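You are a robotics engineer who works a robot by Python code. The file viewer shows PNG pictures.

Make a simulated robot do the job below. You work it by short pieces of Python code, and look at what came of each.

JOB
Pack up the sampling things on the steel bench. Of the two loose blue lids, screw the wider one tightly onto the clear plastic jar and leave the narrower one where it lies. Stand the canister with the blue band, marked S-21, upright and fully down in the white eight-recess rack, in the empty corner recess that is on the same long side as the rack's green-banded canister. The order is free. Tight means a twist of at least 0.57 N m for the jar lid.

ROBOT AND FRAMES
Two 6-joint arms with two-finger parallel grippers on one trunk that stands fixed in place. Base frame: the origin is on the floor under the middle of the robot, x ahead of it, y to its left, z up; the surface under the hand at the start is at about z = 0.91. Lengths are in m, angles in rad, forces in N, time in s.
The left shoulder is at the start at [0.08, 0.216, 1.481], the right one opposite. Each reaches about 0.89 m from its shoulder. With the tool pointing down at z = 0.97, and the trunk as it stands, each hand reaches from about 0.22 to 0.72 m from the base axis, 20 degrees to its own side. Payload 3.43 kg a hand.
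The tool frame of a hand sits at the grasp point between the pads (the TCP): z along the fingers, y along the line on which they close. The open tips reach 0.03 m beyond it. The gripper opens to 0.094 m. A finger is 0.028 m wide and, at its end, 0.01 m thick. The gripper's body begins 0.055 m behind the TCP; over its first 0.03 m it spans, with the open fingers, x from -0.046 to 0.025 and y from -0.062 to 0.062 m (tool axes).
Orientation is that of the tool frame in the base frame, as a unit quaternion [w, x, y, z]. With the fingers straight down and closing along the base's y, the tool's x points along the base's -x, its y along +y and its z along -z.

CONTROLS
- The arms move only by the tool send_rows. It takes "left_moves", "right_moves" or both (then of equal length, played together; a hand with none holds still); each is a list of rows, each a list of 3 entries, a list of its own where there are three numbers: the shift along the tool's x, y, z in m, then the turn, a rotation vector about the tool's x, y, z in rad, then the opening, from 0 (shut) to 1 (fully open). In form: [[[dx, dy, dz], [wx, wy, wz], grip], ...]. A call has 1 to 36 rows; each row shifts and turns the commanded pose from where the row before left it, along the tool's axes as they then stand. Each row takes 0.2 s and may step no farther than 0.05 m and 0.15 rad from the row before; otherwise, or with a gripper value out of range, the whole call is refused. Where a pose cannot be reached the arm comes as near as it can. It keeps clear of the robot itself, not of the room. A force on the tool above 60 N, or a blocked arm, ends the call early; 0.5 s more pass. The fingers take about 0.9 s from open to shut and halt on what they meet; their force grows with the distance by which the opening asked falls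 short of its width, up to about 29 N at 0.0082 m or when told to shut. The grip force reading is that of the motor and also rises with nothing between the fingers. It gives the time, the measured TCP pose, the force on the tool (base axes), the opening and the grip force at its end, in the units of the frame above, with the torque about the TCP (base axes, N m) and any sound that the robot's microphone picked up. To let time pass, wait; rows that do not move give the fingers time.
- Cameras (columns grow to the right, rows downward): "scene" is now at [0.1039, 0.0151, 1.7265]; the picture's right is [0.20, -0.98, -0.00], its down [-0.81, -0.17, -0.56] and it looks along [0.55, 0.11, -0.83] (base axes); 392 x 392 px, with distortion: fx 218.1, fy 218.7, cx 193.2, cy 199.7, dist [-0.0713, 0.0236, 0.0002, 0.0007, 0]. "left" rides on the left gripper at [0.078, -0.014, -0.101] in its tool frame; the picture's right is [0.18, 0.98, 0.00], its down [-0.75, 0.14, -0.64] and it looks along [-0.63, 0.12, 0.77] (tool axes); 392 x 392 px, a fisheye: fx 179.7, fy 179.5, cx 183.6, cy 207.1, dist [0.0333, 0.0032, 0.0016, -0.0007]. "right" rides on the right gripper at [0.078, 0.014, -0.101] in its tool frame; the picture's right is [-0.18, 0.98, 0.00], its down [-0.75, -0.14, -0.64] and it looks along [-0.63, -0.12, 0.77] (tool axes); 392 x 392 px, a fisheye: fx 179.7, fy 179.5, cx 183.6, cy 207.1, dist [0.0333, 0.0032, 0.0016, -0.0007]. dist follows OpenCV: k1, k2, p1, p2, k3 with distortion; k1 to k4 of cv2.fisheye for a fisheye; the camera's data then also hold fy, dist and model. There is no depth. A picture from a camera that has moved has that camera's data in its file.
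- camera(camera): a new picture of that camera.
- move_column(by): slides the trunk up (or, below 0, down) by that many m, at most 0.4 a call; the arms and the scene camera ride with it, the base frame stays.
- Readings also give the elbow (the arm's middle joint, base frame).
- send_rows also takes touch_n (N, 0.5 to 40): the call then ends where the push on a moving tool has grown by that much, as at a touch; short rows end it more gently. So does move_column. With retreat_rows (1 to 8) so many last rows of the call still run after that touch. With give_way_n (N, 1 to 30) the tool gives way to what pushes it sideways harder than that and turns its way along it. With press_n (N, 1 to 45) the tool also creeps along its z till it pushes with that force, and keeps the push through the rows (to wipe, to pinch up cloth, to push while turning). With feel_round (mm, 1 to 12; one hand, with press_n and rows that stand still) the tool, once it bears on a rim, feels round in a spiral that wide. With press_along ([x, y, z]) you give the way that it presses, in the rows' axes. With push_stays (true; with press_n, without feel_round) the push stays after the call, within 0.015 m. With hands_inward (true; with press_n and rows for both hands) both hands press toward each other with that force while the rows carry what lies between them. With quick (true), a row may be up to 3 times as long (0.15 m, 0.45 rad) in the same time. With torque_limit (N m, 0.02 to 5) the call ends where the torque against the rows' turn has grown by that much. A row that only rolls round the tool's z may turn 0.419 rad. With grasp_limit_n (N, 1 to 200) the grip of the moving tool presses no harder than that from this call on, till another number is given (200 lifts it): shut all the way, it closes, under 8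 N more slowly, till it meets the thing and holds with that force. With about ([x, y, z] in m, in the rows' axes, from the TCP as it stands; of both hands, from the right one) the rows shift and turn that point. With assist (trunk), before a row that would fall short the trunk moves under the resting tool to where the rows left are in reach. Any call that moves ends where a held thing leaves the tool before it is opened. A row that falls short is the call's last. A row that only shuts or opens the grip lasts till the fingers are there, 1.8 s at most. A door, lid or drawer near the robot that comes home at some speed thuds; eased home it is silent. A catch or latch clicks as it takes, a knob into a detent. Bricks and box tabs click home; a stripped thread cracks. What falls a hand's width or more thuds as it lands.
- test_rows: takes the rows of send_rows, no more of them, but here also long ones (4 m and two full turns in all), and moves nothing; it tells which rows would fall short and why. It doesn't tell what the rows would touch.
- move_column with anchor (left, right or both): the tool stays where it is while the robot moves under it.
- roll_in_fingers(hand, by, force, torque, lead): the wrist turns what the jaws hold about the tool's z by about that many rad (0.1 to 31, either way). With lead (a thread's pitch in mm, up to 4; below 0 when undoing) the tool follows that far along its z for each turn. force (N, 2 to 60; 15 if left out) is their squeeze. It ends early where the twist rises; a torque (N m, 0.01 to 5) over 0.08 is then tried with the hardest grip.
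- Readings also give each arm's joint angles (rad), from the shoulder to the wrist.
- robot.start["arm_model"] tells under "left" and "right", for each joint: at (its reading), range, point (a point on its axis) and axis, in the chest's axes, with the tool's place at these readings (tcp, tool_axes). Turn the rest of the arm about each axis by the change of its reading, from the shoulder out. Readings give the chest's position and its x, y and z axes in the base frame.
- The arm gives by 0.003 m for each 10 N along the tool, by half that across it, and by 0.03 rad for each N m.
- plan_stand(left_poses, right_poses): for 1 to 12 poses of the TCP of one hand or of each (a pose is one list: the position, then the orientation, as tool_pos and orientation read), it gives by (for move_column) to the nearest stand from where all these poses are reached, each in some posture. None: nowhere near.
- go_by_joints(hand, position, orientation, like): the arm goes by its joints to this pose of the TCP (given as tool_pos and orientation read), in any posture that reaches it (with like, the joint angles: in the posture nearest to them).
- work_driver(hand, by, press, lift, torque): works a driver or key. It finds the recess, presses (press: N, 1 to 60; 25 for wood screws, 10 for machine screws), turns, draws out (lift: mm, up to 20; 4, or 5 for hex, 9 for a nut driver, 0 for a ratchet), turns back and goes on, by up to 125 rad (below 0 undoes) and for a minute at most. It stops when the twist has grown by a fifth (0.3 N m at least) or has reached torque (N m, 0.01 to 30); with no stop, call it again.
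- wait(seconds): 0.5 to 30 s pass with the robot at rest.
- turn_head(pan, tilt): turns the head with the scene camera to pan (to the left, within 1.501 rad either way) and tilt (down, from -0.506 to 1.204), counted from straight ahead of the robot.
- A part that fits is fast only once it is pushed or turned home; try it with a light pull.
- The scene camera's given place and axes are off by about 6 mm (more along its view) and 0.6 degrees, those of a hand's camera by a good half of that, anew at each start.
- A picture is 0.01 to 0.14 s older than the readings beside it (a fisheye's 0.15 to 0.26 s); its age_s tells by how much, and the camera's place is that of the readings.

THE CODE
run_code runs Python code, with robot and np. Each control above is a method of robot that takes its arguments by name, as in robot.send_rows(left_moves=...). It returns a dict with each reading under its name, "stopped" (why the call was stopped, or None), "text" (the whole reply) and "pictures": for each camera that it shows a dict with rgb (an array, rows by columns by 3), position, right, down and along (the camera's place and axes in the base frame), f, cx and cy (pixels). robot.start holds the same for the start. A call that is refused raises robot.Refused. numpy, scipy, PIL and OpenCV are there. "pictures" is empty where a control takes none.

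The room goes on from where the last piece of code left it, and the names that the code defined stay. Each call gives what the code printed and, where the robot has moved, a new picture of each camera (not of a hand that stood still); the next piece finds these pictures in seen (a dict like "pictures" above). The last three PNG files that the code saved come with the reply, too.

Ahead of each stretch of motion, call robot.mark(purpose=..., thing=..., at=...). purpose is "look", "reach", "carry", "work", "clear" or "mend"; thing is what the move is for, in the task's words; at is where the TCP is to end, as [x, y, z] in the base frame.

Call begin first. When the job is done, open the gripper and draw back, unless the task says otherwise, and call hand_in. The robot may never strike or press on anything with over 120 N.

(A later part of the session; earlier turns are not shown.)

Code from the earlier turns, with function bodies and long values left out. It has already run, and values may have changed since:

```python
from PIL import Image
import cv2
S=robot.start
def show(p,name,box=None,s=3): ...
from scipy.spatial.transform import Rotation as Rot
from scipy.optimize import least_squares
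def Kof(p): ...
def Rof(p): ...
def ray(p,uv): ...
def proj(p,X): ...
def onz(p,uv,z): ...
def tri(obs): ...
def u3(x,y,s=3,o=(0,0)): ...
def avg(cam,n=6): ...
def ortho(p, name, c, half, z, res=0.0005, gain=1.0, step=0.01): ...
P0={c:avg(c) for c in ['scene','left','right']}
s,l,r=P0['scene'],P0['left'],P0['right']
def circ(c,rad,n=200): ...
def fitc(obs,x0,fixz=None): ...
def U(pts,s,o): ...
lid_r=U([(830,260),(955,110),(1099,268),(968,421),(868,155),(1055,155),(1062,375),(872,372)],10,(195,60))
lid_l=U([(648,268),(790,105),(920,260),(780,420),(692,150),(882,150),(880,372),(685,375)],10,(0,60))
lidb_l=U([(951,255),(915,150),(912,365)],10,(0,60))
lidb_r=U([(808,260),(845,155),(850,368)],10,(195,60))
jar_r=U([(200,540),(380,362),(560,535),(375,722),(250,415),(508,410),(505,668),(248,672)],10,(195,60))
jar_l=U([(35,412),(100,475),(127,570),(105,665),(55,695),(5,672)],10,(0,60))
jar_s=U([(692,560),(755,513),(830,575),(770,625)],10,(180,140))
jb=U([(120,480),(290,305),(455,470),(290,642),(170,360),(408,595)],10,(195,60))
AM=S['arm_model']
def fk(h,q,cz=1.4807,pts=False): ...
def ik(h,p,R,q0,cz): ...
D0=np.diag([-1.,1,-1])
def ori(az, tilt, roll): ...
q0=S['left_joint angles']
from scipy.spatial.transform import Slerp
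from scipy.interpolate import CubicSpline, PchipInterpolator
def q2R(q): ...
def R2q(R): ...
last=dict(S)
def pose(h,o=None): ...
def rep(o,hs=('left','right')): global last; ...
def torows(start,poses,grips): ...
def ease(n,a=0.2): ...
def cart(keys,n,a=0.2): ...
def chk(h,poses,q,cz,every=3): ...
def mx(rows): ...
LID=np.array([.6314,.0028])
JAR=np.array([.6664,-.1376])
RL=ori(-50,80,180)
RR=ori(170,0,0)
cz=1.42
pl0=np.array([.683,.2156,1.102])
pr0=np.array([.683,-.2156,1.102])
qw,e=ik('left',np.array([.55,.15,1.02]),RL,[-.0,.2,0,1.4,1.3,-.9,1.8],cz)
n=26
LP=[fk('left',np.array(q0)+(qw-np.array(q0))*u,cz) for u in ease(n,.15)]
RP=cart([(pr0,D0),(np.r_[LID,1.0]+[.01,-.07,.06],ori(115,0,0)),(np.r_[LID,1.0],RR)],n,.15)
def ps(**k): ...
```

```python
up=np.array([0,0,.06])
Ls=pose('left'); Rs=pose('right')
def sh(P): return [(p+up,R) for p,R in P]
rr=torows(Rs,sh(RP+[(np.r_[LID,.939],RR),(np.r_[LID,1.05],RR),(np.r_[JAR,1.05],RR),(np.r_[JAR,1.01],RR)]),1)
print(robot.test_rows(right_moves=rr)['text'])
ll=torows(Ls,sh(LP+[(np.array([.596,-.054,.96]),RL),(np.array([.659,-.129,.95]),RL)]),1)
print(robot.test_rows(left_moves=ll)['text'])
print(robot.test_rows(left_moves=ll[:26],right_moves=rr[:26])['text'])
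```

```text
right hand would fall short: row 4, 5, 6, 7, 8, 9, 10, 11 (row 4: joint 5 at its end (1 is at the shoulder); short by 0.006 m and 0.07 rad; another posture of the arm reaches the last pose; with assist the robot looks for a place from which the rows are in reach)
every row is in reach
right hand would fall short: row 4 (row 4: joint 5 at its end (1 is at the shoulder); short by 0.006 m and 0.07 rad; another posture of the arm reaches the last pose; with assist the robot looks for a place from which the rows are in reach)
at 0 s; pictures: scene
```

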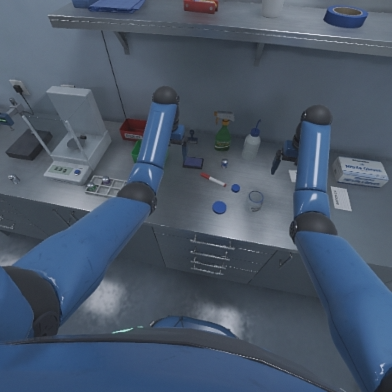

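```python
qr,e=ik('right',np.r_[LID,1.0],RR,[-.38,.75,0,1,0,-1.76,-2.59],cz)
RP=[fk('right',np.array(q0)+(qr-np.array(q0))*u,cz) for u in ease(n,.15)]
rr=torows(Rs,sh(RP),1); ll=torows(Ls,sh(LP),1)
t=robot.test_rows(left_moves=ll,right_moves=rr)['text']; print(t,mx(rr),mx(ll))
if 'every row' in t:
    robot.mark(purpose='reach',thing='wider blue lid',at=[*LID,0.94])
    o=robot.send_rows(left_moves=ll,right_moves=rr); rep(o)
    CMD={'left':sh(LP)[-1],'right':sh(RP)[-1]}
    P1={c:avg(c) for c in ['scene','left','right']}
    for k,p in P1.items(): show(p,k+'.png'); print(k,p['position'])
```

```text
every row is in reach (np.float64(0.010728730215704241), np.float64(0.12784628180678517)) (np.float64(0.014326419734928673), np.float64(0.12690657737740352))
t 5.8 stopped None chest [-0.0003, -0.0003, 1.4807]
left tool_pos=[0.5507 0.1497 1.0806] orientation=[ 0.273  0.694 -0.323  0.583] wrist_force=[-0.4 -0.1 -0.1] torque=[ 0.    0.01 -0.02] width=0.0942 grasp_force=0.0 joint angles=[ 0.255 -0.017  0.     1.7    1.332 -1.157  1.773]
right tool_pos=[0.6312 0.0016 1.0608] orientation=[ 0.     0.996 -0.087  0.   ] wrist_force=[-0.3  0.3 -0.6] torque=[ 0.    0.01 -0.03] width=0.094 grasp_force=0.0 joint angles=[-0.377  0.744  0.     1.028 -0.002 -1.77  -2.59 ]
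  > left joints allow a turn about the tool's z of: [4.712, -1.222]
  > right joints allow a turn about the tool's z of: [5.585, -0.349]
scene [0.1036 0.0151 1.7265]
left [0.5057 0.2242 1.1747]
right [ 0.7034 -0.0262  1.1621]
at 6 s; pictures: scene, right, left, scene.png, left.png, right.png
```

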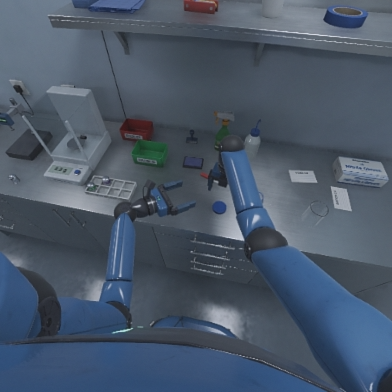

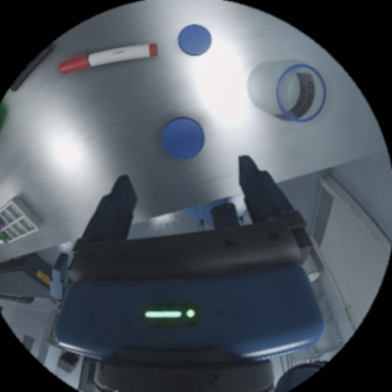

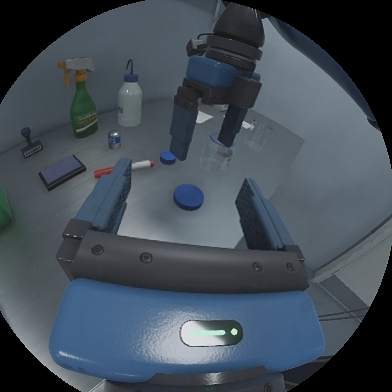

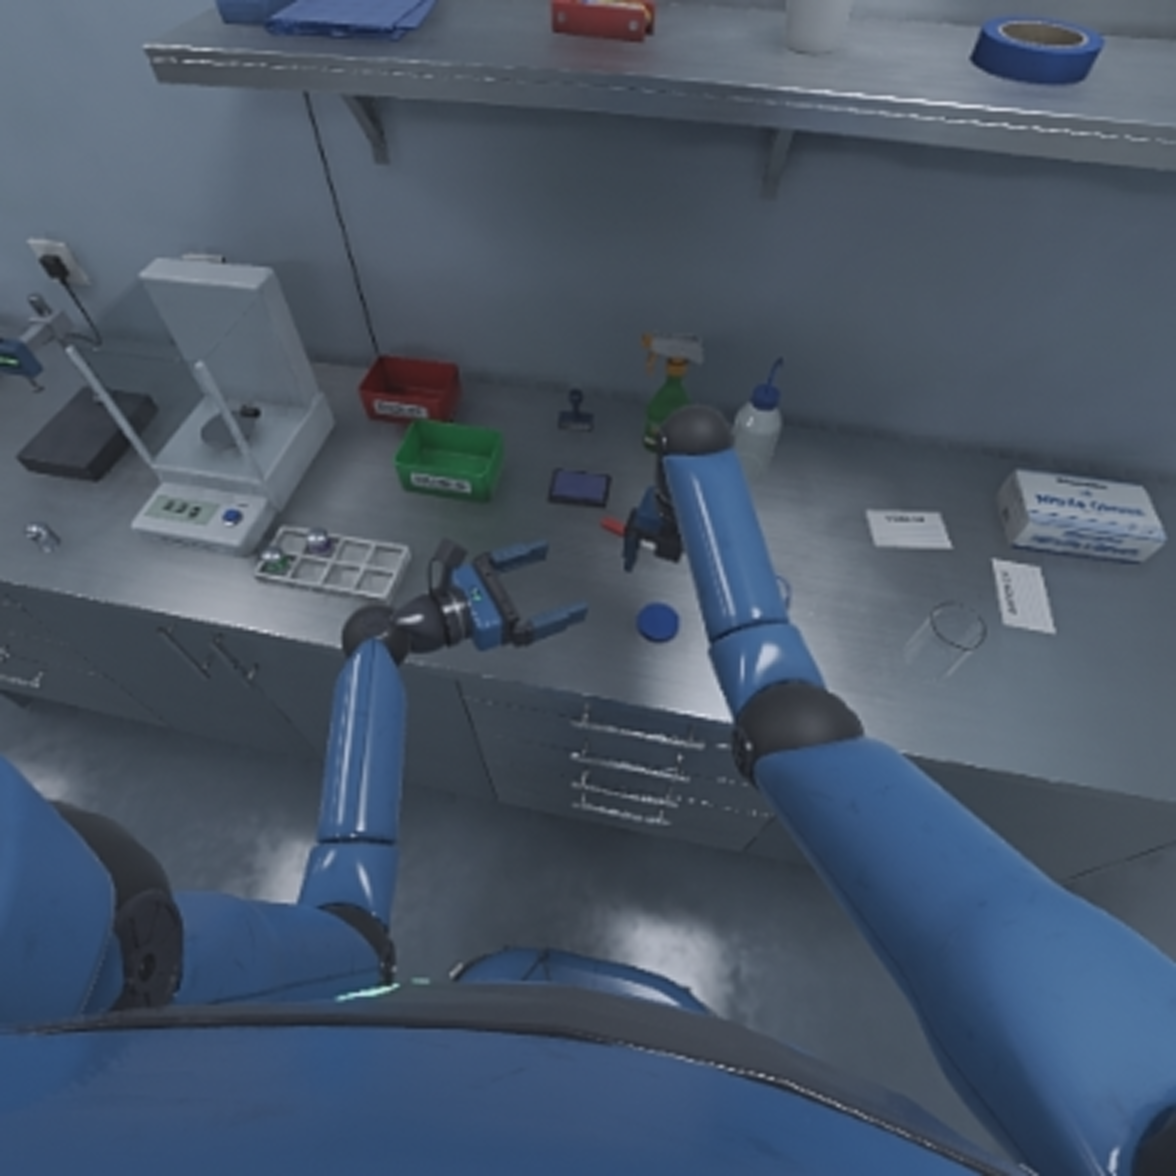

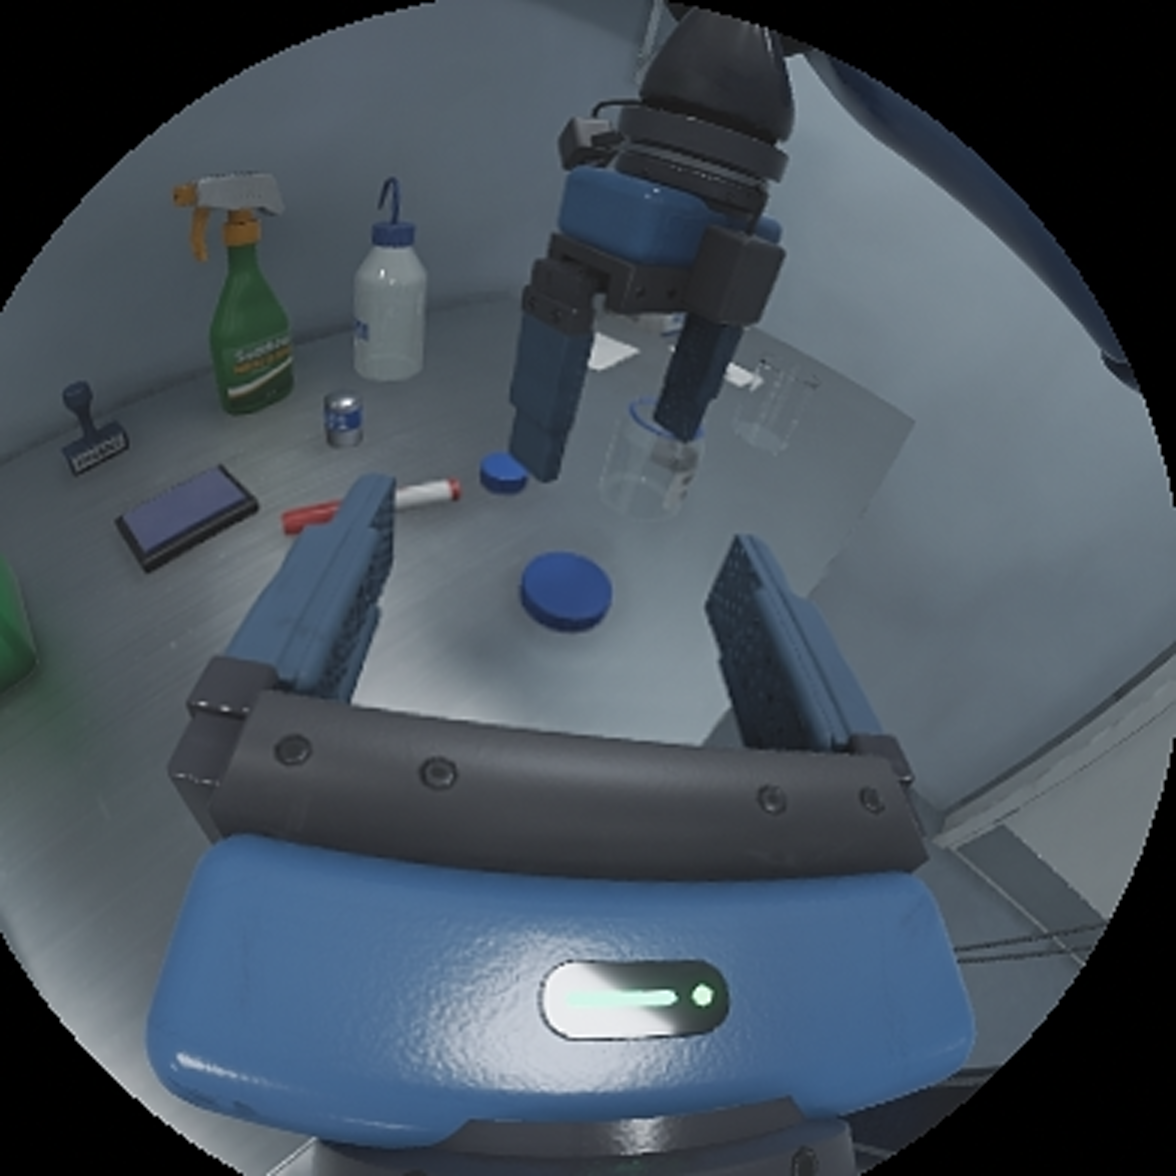

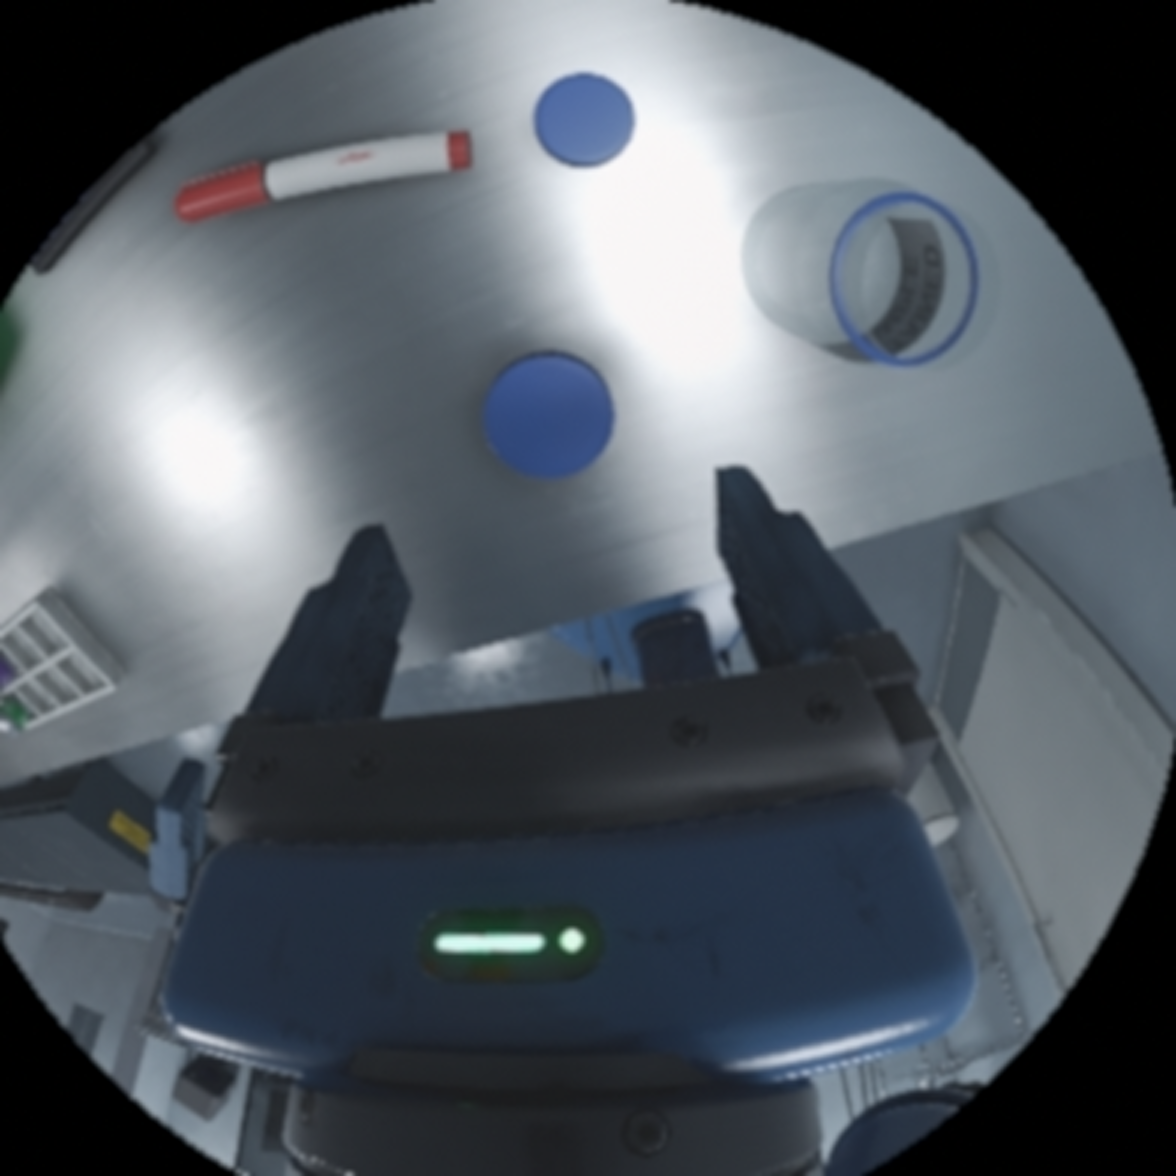

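```python
O1=dict(last)
robot.mark(purpose='reach',thing='wider blue lid',at=[*LID,0.94])
o=robot.move_column(by=-0.06); rep(o); O2=dict(last)
CMD={h:(CMD[h][0]-up,CMD[h][1]) for h in CMD}
P2={c:avg(c) for c in ['scene','left','right']}
for k,p in P2.items(): show(p,k+'.png'); print(k,p['position'])
for O,P in ((S,P0),(O1,P1),(O2,P2)):
    for h in ('left','right'):
        p,R=pose(h,O); f=fk(h,O[h+'_joint angles'],O['chest position'][2])
        print(h,'cam in tool',R.T@(P[h]['position']-p),'via fk',f[1].T@(P[h]['position']-f[0]),'fk-p',f[0]-p, Rot.from_matrix(R.T@Rof(P[h])).as_rotvec())
```

```text
t 7.1 stopped None chest [0.0004, -0.0, 1.4207]
left tool_pos=[0.5483 0.1487 1.0214] orientation=[ 0.272  0.694 -0.323  0.583] wrist_force=[ 0.2 -0.4  0.3] torque=[ 0.04  0.03 -0.01] width=0.0942 grasp_force=0.0 joint angles=[ 0.255 -0.017  0.     1.702  1.33  -1.157  1.775]
right tool_pos=[0.6316 0.0022 1.0021] orientation=[ 0.     0.996 -0.088  0.   ] wrist_force=[-0.5  0.6 -0.5] torque=[ 0.    0.03 -0.02] width=0.094 grasp_force=0.1 joint angles=[-0.375  0.747  0.     1.026 -0.002 -1.77  -2.59 ]
scene [0.1035 0.0151 1.6665]
left [0.5064 0.2248 1.1152]
right [ 0.7054 -0.0259  1.1032]
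left cam in tool [ 0.0772 -0.0158 -0.1016] via fk [ 0.0762 -0.0148 -0.0997] fk-p [-0.001  -0.001   0.0019] [-0.5798 -0.481   1.3249]
right cam in tool [ 0.0776  0.0135 -0.1029] via fk [ 0.0759  0.0149 -0.1017] fk-p [-0.0017 -0.0014  0.0013] [-0.5042 -0.608   1.6764]
left cam in tool [ 0.078  -0.0132 -0.1009] via fk [ 0.077  -0.0149 -0.0995] fk-p [-0.0018 -0.0001  0.0013] [-0.5784 -0.4838  1.3228]
right cam in tool [ 0.0759  0.0149 -0.1013] via fk [ 0.0777  0.0149 -0.1002] fk-p [-0.0014  0.0002  0.0009] [-0.5037 -0.6091  1.6777]
left cam in tool [ 0.0777 -0.0168 -0.1001] via fk [ 0.077  -0.0158 -0.0995] fk-p [0.0007 0.001  0.0009] [-0.5812 -0.4815  1.3251]
right cam in tool [ 0.0776  0.0147 -0.1011] via fk [ 0.0783  0.0135 -0.1001] fk-p [-0.0005 -0.0011  0.0007] [-0.5058 -0.6064  1.6774]
at 7 s; pictures: scene, right, left, scene.png, left.png, right.png
```

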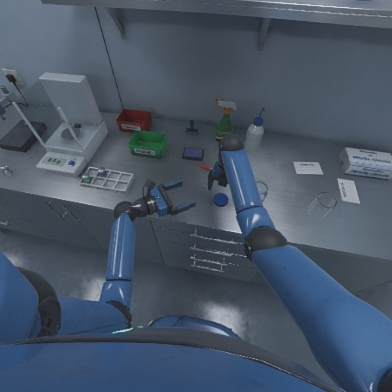

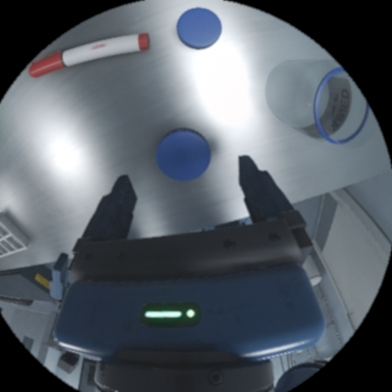

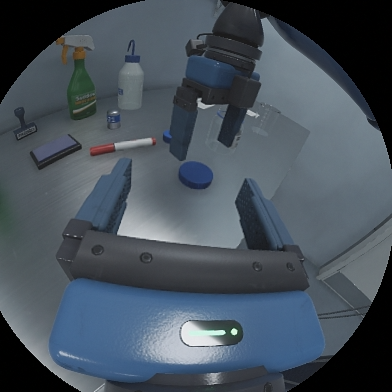

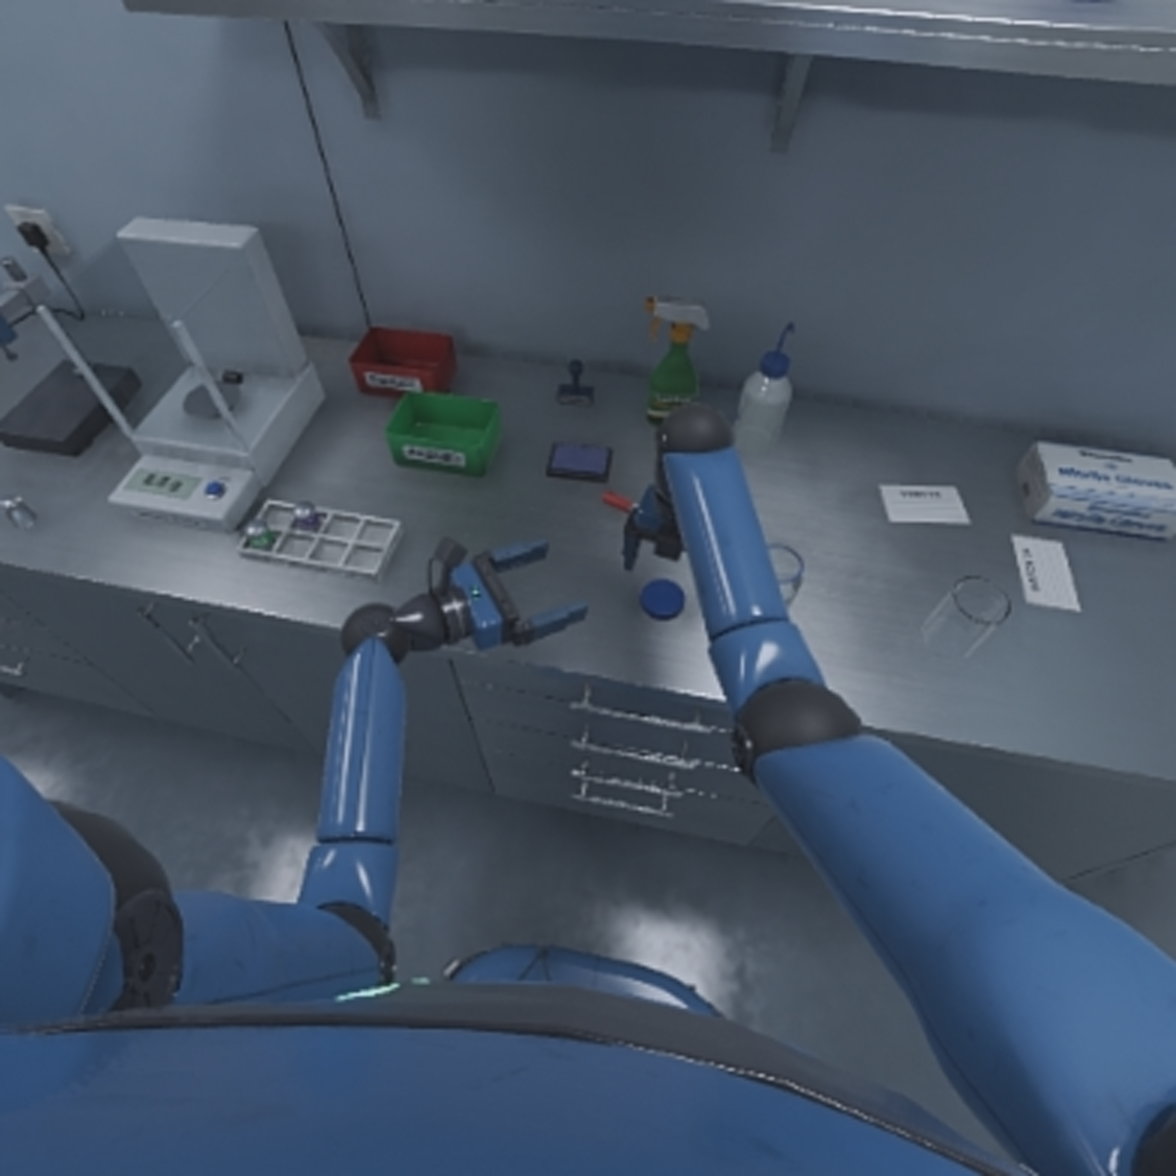

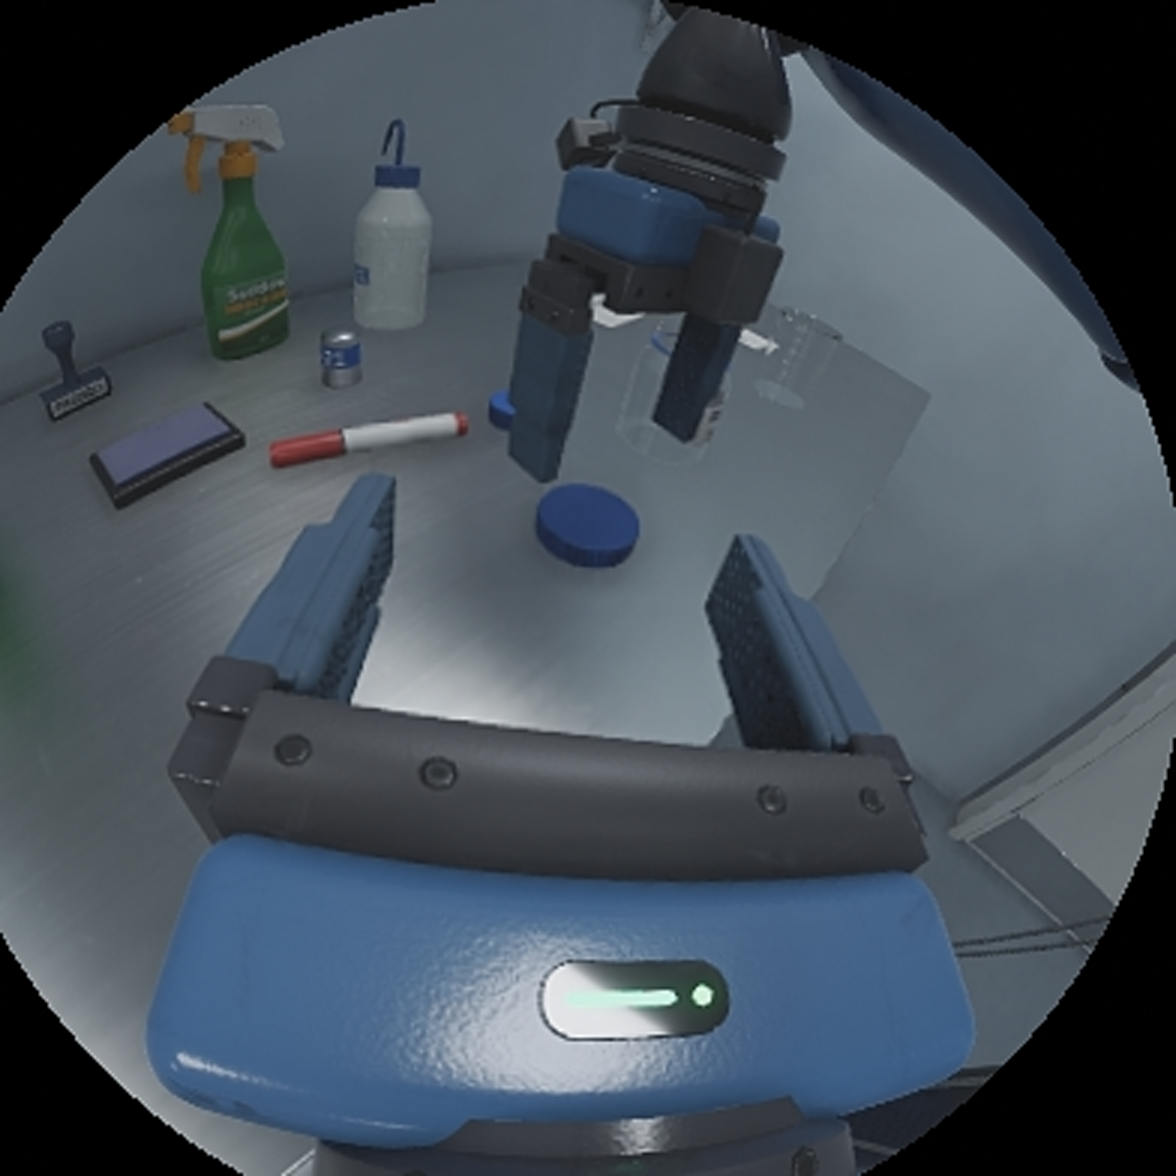

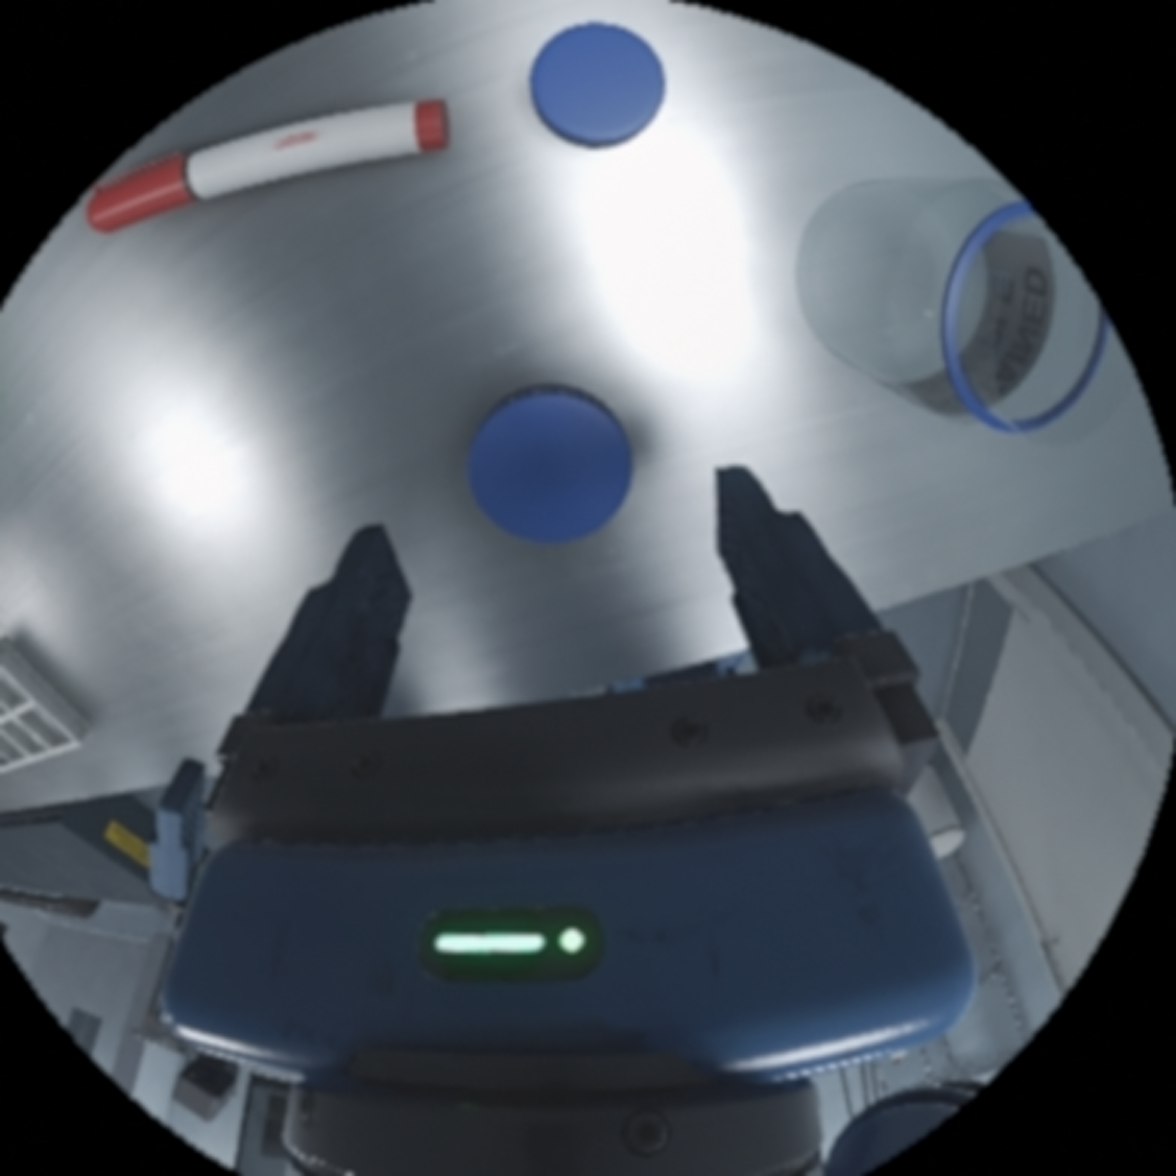

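```python
from scipy.ndimage import map_coordinates
def samp(p,uv): 
    im=p['rgb'].astype(float); return np.stack([map_coordinates(im[...,c],[uv[:,1],uv[:,0]],order=1,mode='nearest') for c in range(3)],1)
def cylpts(c,rad,z0,z1): return np.r_[circ([c[0],c[1],z0],rad,120),circ([c[0],c[1],z1],rad,120)]
def inview(p,u): return np.hypot(u[0]-p['cx'],u[1]-p['cy'])<203 and 3<u[0]<388 and 3<u[1]<388
def sil(p,pts,n=36,w=4):
    uv=proj(p,pts); out=[]
    for it in range(2):
        out=[];sh_=[]
        for a in np.linspace(0,2*np.pi,n,endpoint=False):
            N=np.array([np.cos(a),np.sin(a)]); u=uv[np.argmax(uv@N)]
            if not inview(p,u): continue
            t=np.linspace(-w,w,81); c=samp(p,u+t[:,None]*N); v=c[:,0]+0.5*c[:,1]
            g=np.gradient(cv2.GaussianBlur(v[:,None],(1,0),0,sigmaY=5)[:,0]); k=np.argmax(g)
            if 3<k<77: out.append([*(u+t[k]*N),*N]); sh_.append(t[k])
        out=np.array(out); uv=uv+np.linalg.lstsq(out[:,2:],np.array(sh_),rcond=None)[0]
    return out
def ring(p,pts,n=36,w=4):
    uv=proj(p,pts); out=[]
    for a in np.linspace(0,2*np.pi,n,endpoint=False):
        N=np.array([np.cos(a),np.sin(a)]); u=uv[np.argmax(uv@N)]
        if not inview(p,u): continue
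        t=np.linspace(-w,w,81); c=samp(p,u+t[:,None]*N); v=(c[:,2]-c[:,1])/(c.sum(1)+30)
        v=v-np.percentile(v,15)
        if v.max()<0.03: continue
        ww=np.clip(v-v.max()/2,0,None); k=(ww*t).sum()/ww.sum()
        if ww[0]==0 and ww[-1]==0: out.append([*(u+k*N),*N])
    return np.array(out)
NOM={'left':(np.array([.078,-.0143,-.101]),Rot.from_rotvec([-.5798,-.4821,1.3243]).as_matrix()),'right':(np.array([.078,.0143,-.101]),Rot.from_rotvec([-.5046,-.6078,1.6772]).as_matrix())}
def toolest(h,O,p):
    a,R=pose(h,O); R2=Rof(p)@NOM[h][1].T; Rm=Rot.from_matrix([R,R2]).mean().as_matrix()
    return (a+p['position']-Rm@NOM[h][0])/2,Rm
def cam(h,p,T,d):
    q=dict(p); R=T[1]@Rot.from_rotvec(d[3:]).as_matrix()@NOM[h][1]
    q['position']=T[0]+T[1]@(NOM[h][0]+d[:3]); q['right'],q['down'],q['along']=R.T; return q
views=[(h,P[h],toolest(h,O,P[h])) for O,P in ((S,P0),(O1,P1),(O2,P2)) for h in ('left','right')]
def models(x): return {'lid':cylpts(x[0:2],x[2],x[3],x[4]),'small':cylpts(x[5:7],x[7],x[3],x[8]),'jar':circ(x[9:12],x[12])}
x0=np.array([.6314,.0028,.031,.91,.922,.7505,-.057,.0205,.925,.6664,-.1376,.992,.0284])
M=models(x0); E=[]
for i,(h,p,T) in enumerate(views):
    E.append((i,'lid',sil(p,M['lid'])))
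    if i not in (2,4): E.append((i,'small',sil(p,M['small']))); E.append((i,'jar',ring(p,M['jar'])))
def res(x):
    M=models(x); d={'left':x[13:19],'right':x[19:25]}; out=[]
    for i,k,e in E:
        h,p,T=views[i]; T=(T[0]+x[25+3*i:28+3*i],T[1]); uv=proj(cam(h,p,T,d[h]),M[k])
        out.append(((e[:,:2]*e[:,2:]).sum(1)-(uv@e[:,2:].T).max(0))/0.7)
    out+= [d[h]/np.array([.002]*3+[.004]*3) for h in d]+[x[25:]/.0005]
    return np.concatenate(out)
q=least_squares(res,np.r_[x0,np.zeros(12+18)],x_scale=0.001,loss='soft_l1',diff_step=None)
X=q.x; sd=np.sqrt(np.diag(np.linalg.inv(q.jac.T@q.jac)))
print(X[:13],sd[:13],X[13:19],X[19:25],sd[13:25],X[25:],np.std(q.fun)*.7,sep='\n')
DM={'left':X[13:19],'right':X[19:25]}
I=(np.zeros(3),np.eye(3))
def over(p,name,sets,box,s=6,gain=1.):
    im=np.clip(p['rgb'][box[1]:box[3],box[0]:box[2]]*gain,0,255).astype(np.uint8)
    im=cv2.resize(im,None,fx=s,fy=s,interpolation=cv2.INTER_CUBIC)
    for pts,col in sets:
        for u in np.atleast_2d(proj(p,pts)):
            cv2.circle(im,(int(round((u[0]-box[0]+.5)*s-.5)),int(round((u[1]-box[1]+.5)*s-.5))),1,col,-1)
    Image.fromarray(im).save(name)
def fing(w): return np.array([[x,y,.03] for y in (-w/2,w/2) for x in np.linspace(-.014,.014,15)]+[[x,y,z] for y in (-w/2,w/2) for x in (-.014,.014) for z in np.linspace(-.03,.03,13)])
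for h in DM: over(cam(h,P1[h],I,DM[h]),h+'.png',[(fing(.094),(255,0,0))],(90,130,290,260),6,1.6)
```

```text
[ 0.6305  0.0032  0.0304  0.9118  0.9249  0.7499 -0.0567  0.0196  0.9258  0.6654 -0.1372  0.994   0.0284]
[0.0005 0.0004 0.0002 0.0012 0.0012 0.0005 0.0005 0.0002 0.0015 0.0004 0.0004 0.0012 0.0002]
[ 0.     -0.0023  0.0007 -0.0002 -0.0005  0.0023]
[ 0.0004  0.0002 -0.0048  0.0002  0.0003 -0.0022]
[0.0013 0.0013 0.0013 0.0035 0.0031 0.0033 0.0007 0.0008 0.0014 0.0024 0.0022 0.0036]
[-0.     -0.     -0.0001  0.      0.     -0.     -0.0007 -0.0001 -0.0001  0.     -0.0001  0.0004  0.0007  0.0002  0.0001  0.      0.0001 -0.0002]
0.2590748426094368
at 7 s; pictures: left.png, right.png
```

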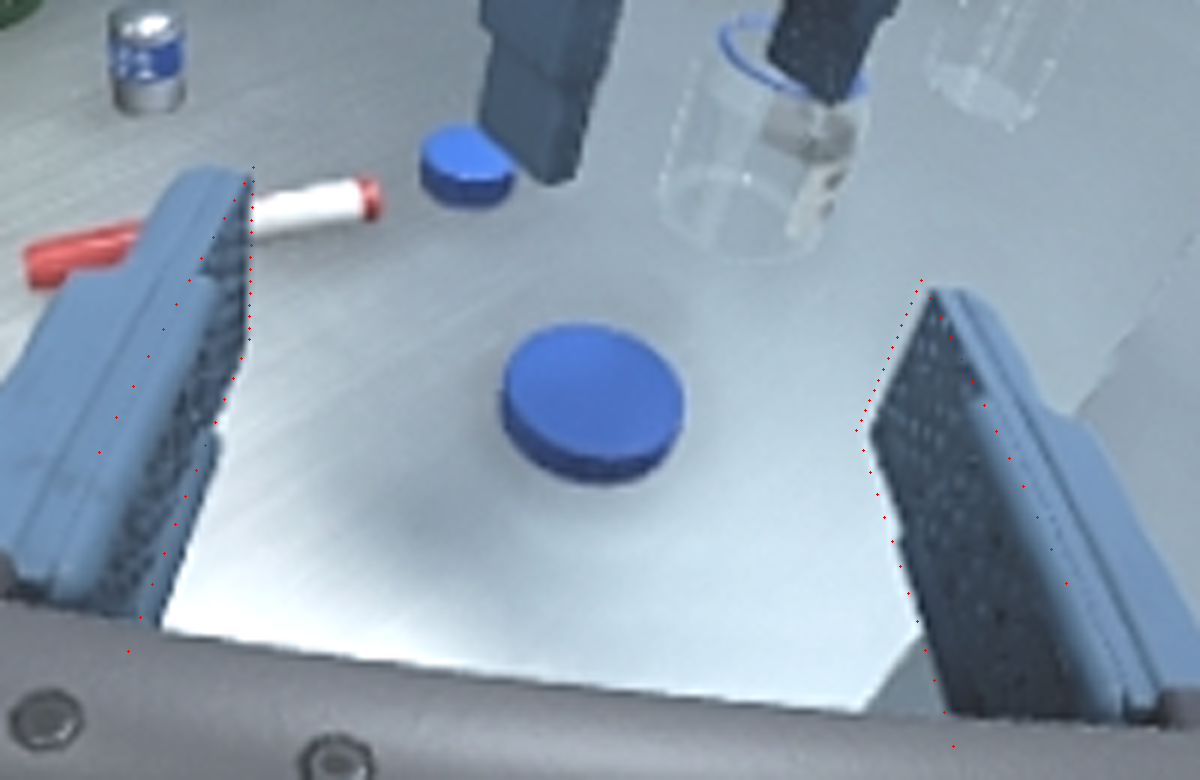

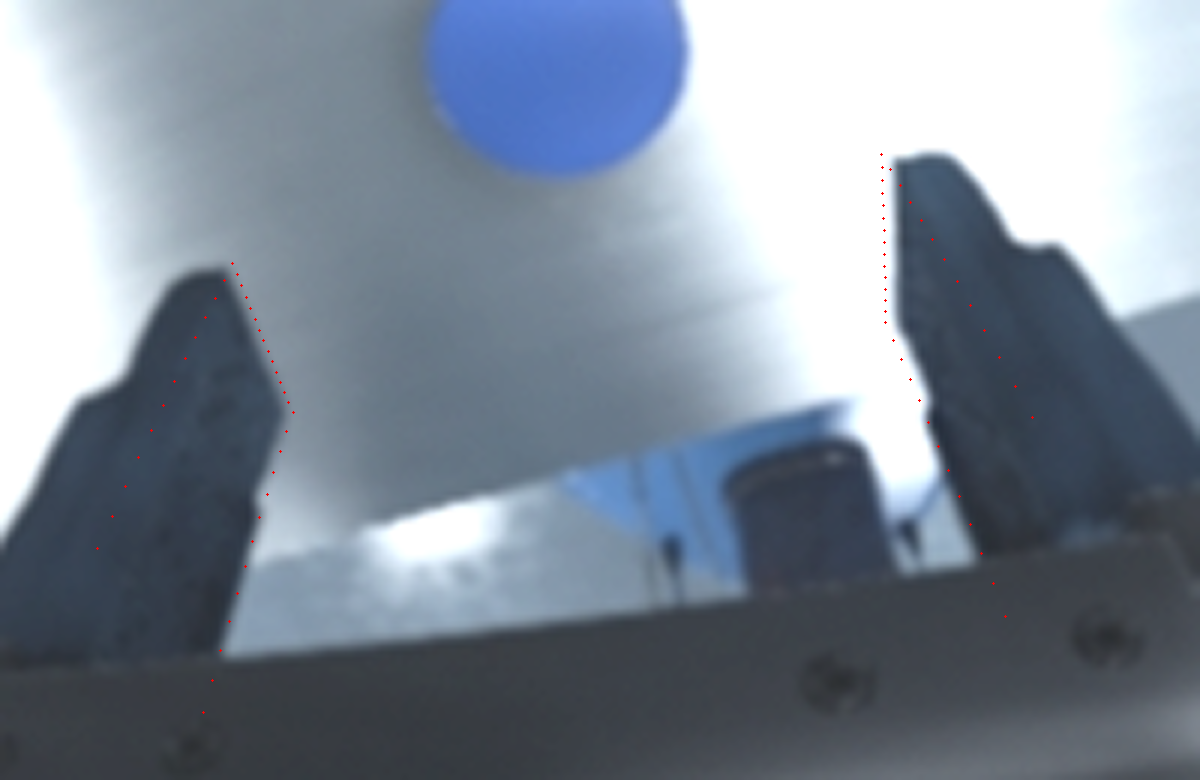

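```python
LID=X[0:2].copy(); JAR=X[9:11].copy()
CMD['right']=(np.array([.6315,.0024,1.0016]),RR); CMD['left']=(np.array([.5502,.1495,1.0211]),RL)
def go(left=None,right=None,gl=None,gr=None,test=True,**k):
    a={}
    if left is not None: a['left_moves']=torows(CMD['left'],left,gl)
    if right is not None: a['right_moves']=torows(CMD['right'],right,gr)
    if test:
        t=robot.test_rows(**a)['text']
        if 'every row' not in t: print('NOT SENT',t); raise RuntimeError(t)
    o=robot.send_rows(**a,**k); hs=[h for h,v in (('left',left),('right',right)) if v is not None]
    rep(o,hs)
    for h,v in (('left',left),('right',right)):
        if v is not None: CMD[h]=v[-1] if not o['stopped'] else pose(h,o)
    return o
def look(h,n=5):
    p=avg(h,n); T=toolest(h,last,p); return cam(h,p,T,DM[h]),T
robot.mark(purpose='reach',thing='wider blue lid',at=[*LID,0.9425])
o=go(right=cart([CMD['right'],(np.r_[LID,.9425],RR)],10),gr=np.linspace(1,.8,10),touch_n=4)
r3,T3=look('right'); l3,TL3=look('left'); print(T3[0])
M=models(X)
over(r3,'a.png',[(M['lid'][::3],(255,0,0)),(fing(.075)@T3[1].T+T3[0],(0,255,0))],(110,120,260,250),7,1.5)
show(l3,'b.png',(150,110,260,210),9)
```

```text
t 10.0 stopped None chest [0.0006, 0.0001, 1.4207]
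right tool_pos=[0.6296 0.0016 0.9415] orientation=[ 0.001  0.996 -0.088 -0.002] wrist_force=[ 0.5  0.8 -0.3] torque=[-0.01  0.    0.02] width=0.075 grasp_force=0.0 joint angles=[-0.377  0.75   0.     0.829 -0.002 -1.585 -2.588]
  > right joints allow a turn about the tool's z of: [5.585, -0.349]
[0.6297 0.002  0.9419]
at 10 s; pictures: scene, right, a.png, b.png
```

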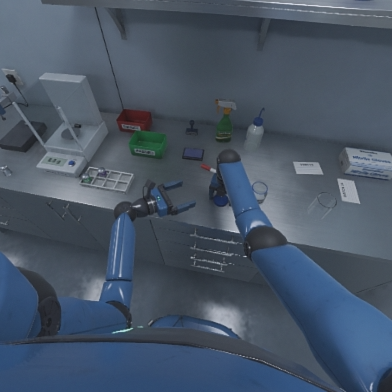

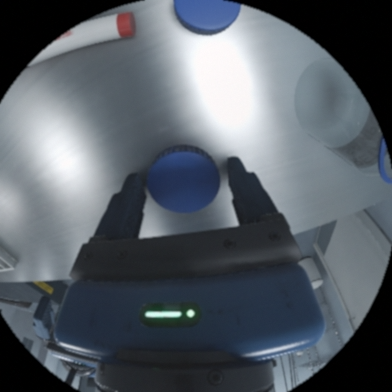

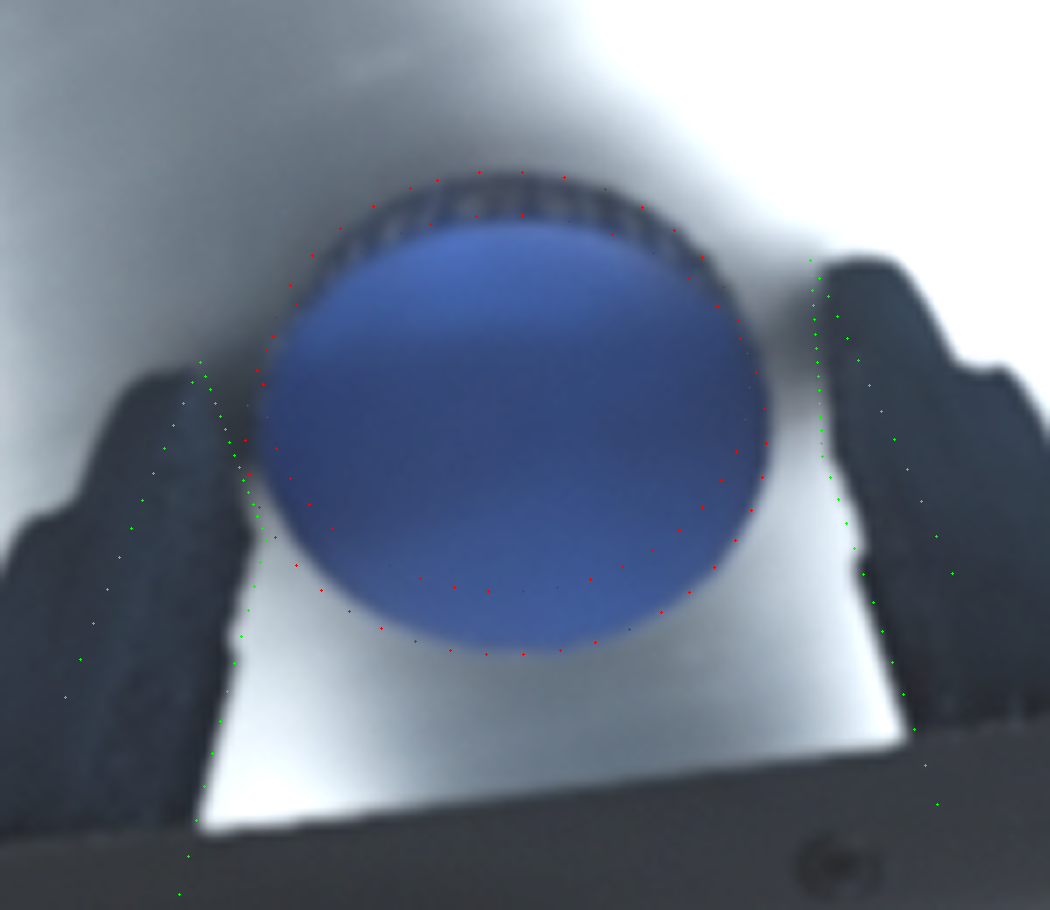

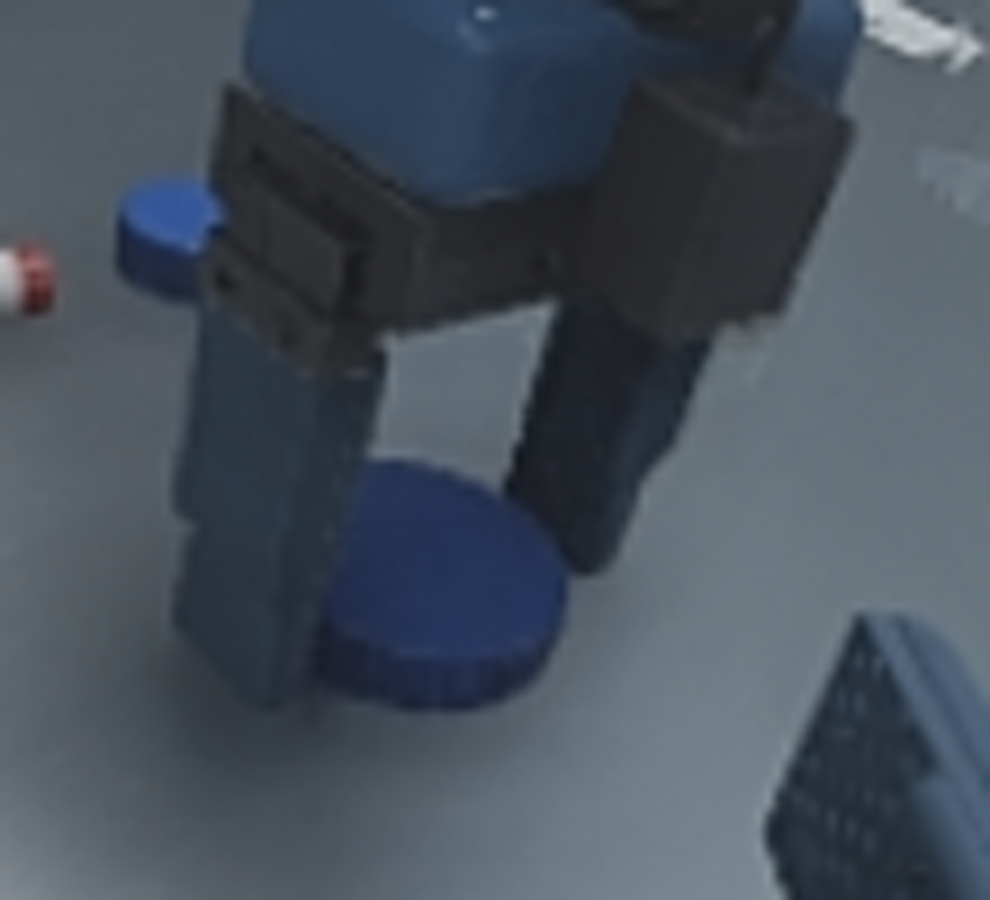

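```python
o=go(right=[CMD['right']],gr=0)
r4,T4=look('right'); l4,_=look('left'); print(T4[0])
rt=cam('right',r4,I,DM['right'])
def lid_tool(x): return cylpts(x[:2],.0304,x[2],x[2]-.013)
over(rt,'a.png',[(lid_tool([0,0,.030])[::3],(255,0,0)),(fing(.061),(0,255,0))],(110,120,260,250),7,1.5)
over(l4,'b.png',[(lid_tool([0,0,.030])[::3]@T4[1].T+T4[0],(255,0,0)),(fing(.061)@T4[1].T+T4[0],(0,255,0))],(150,130,250,210),10,1.5)
```

```text
t 11.3 stopped None chest [0.0005, 0.0001, 1.4207]
right tool_pos=[0.6297 0.0017 0.9418] orientation=[ 0.     0.996 -0.088  0.003] wrist_force=[0.1 0.2 0.4] torque=[-0.01  0.04  0.02] width=0.06 grasp_force=28.8 joint angles=[-0.379  0.744  0.     0.843 -0.002 -1.583 -2.588]
  > right joints allow a turn about the tool's z of: [5.585, -0.349]
[0.6302 0.0027 0.9414]
at 11 s; pictures: scene, right, a.png, b.png
```

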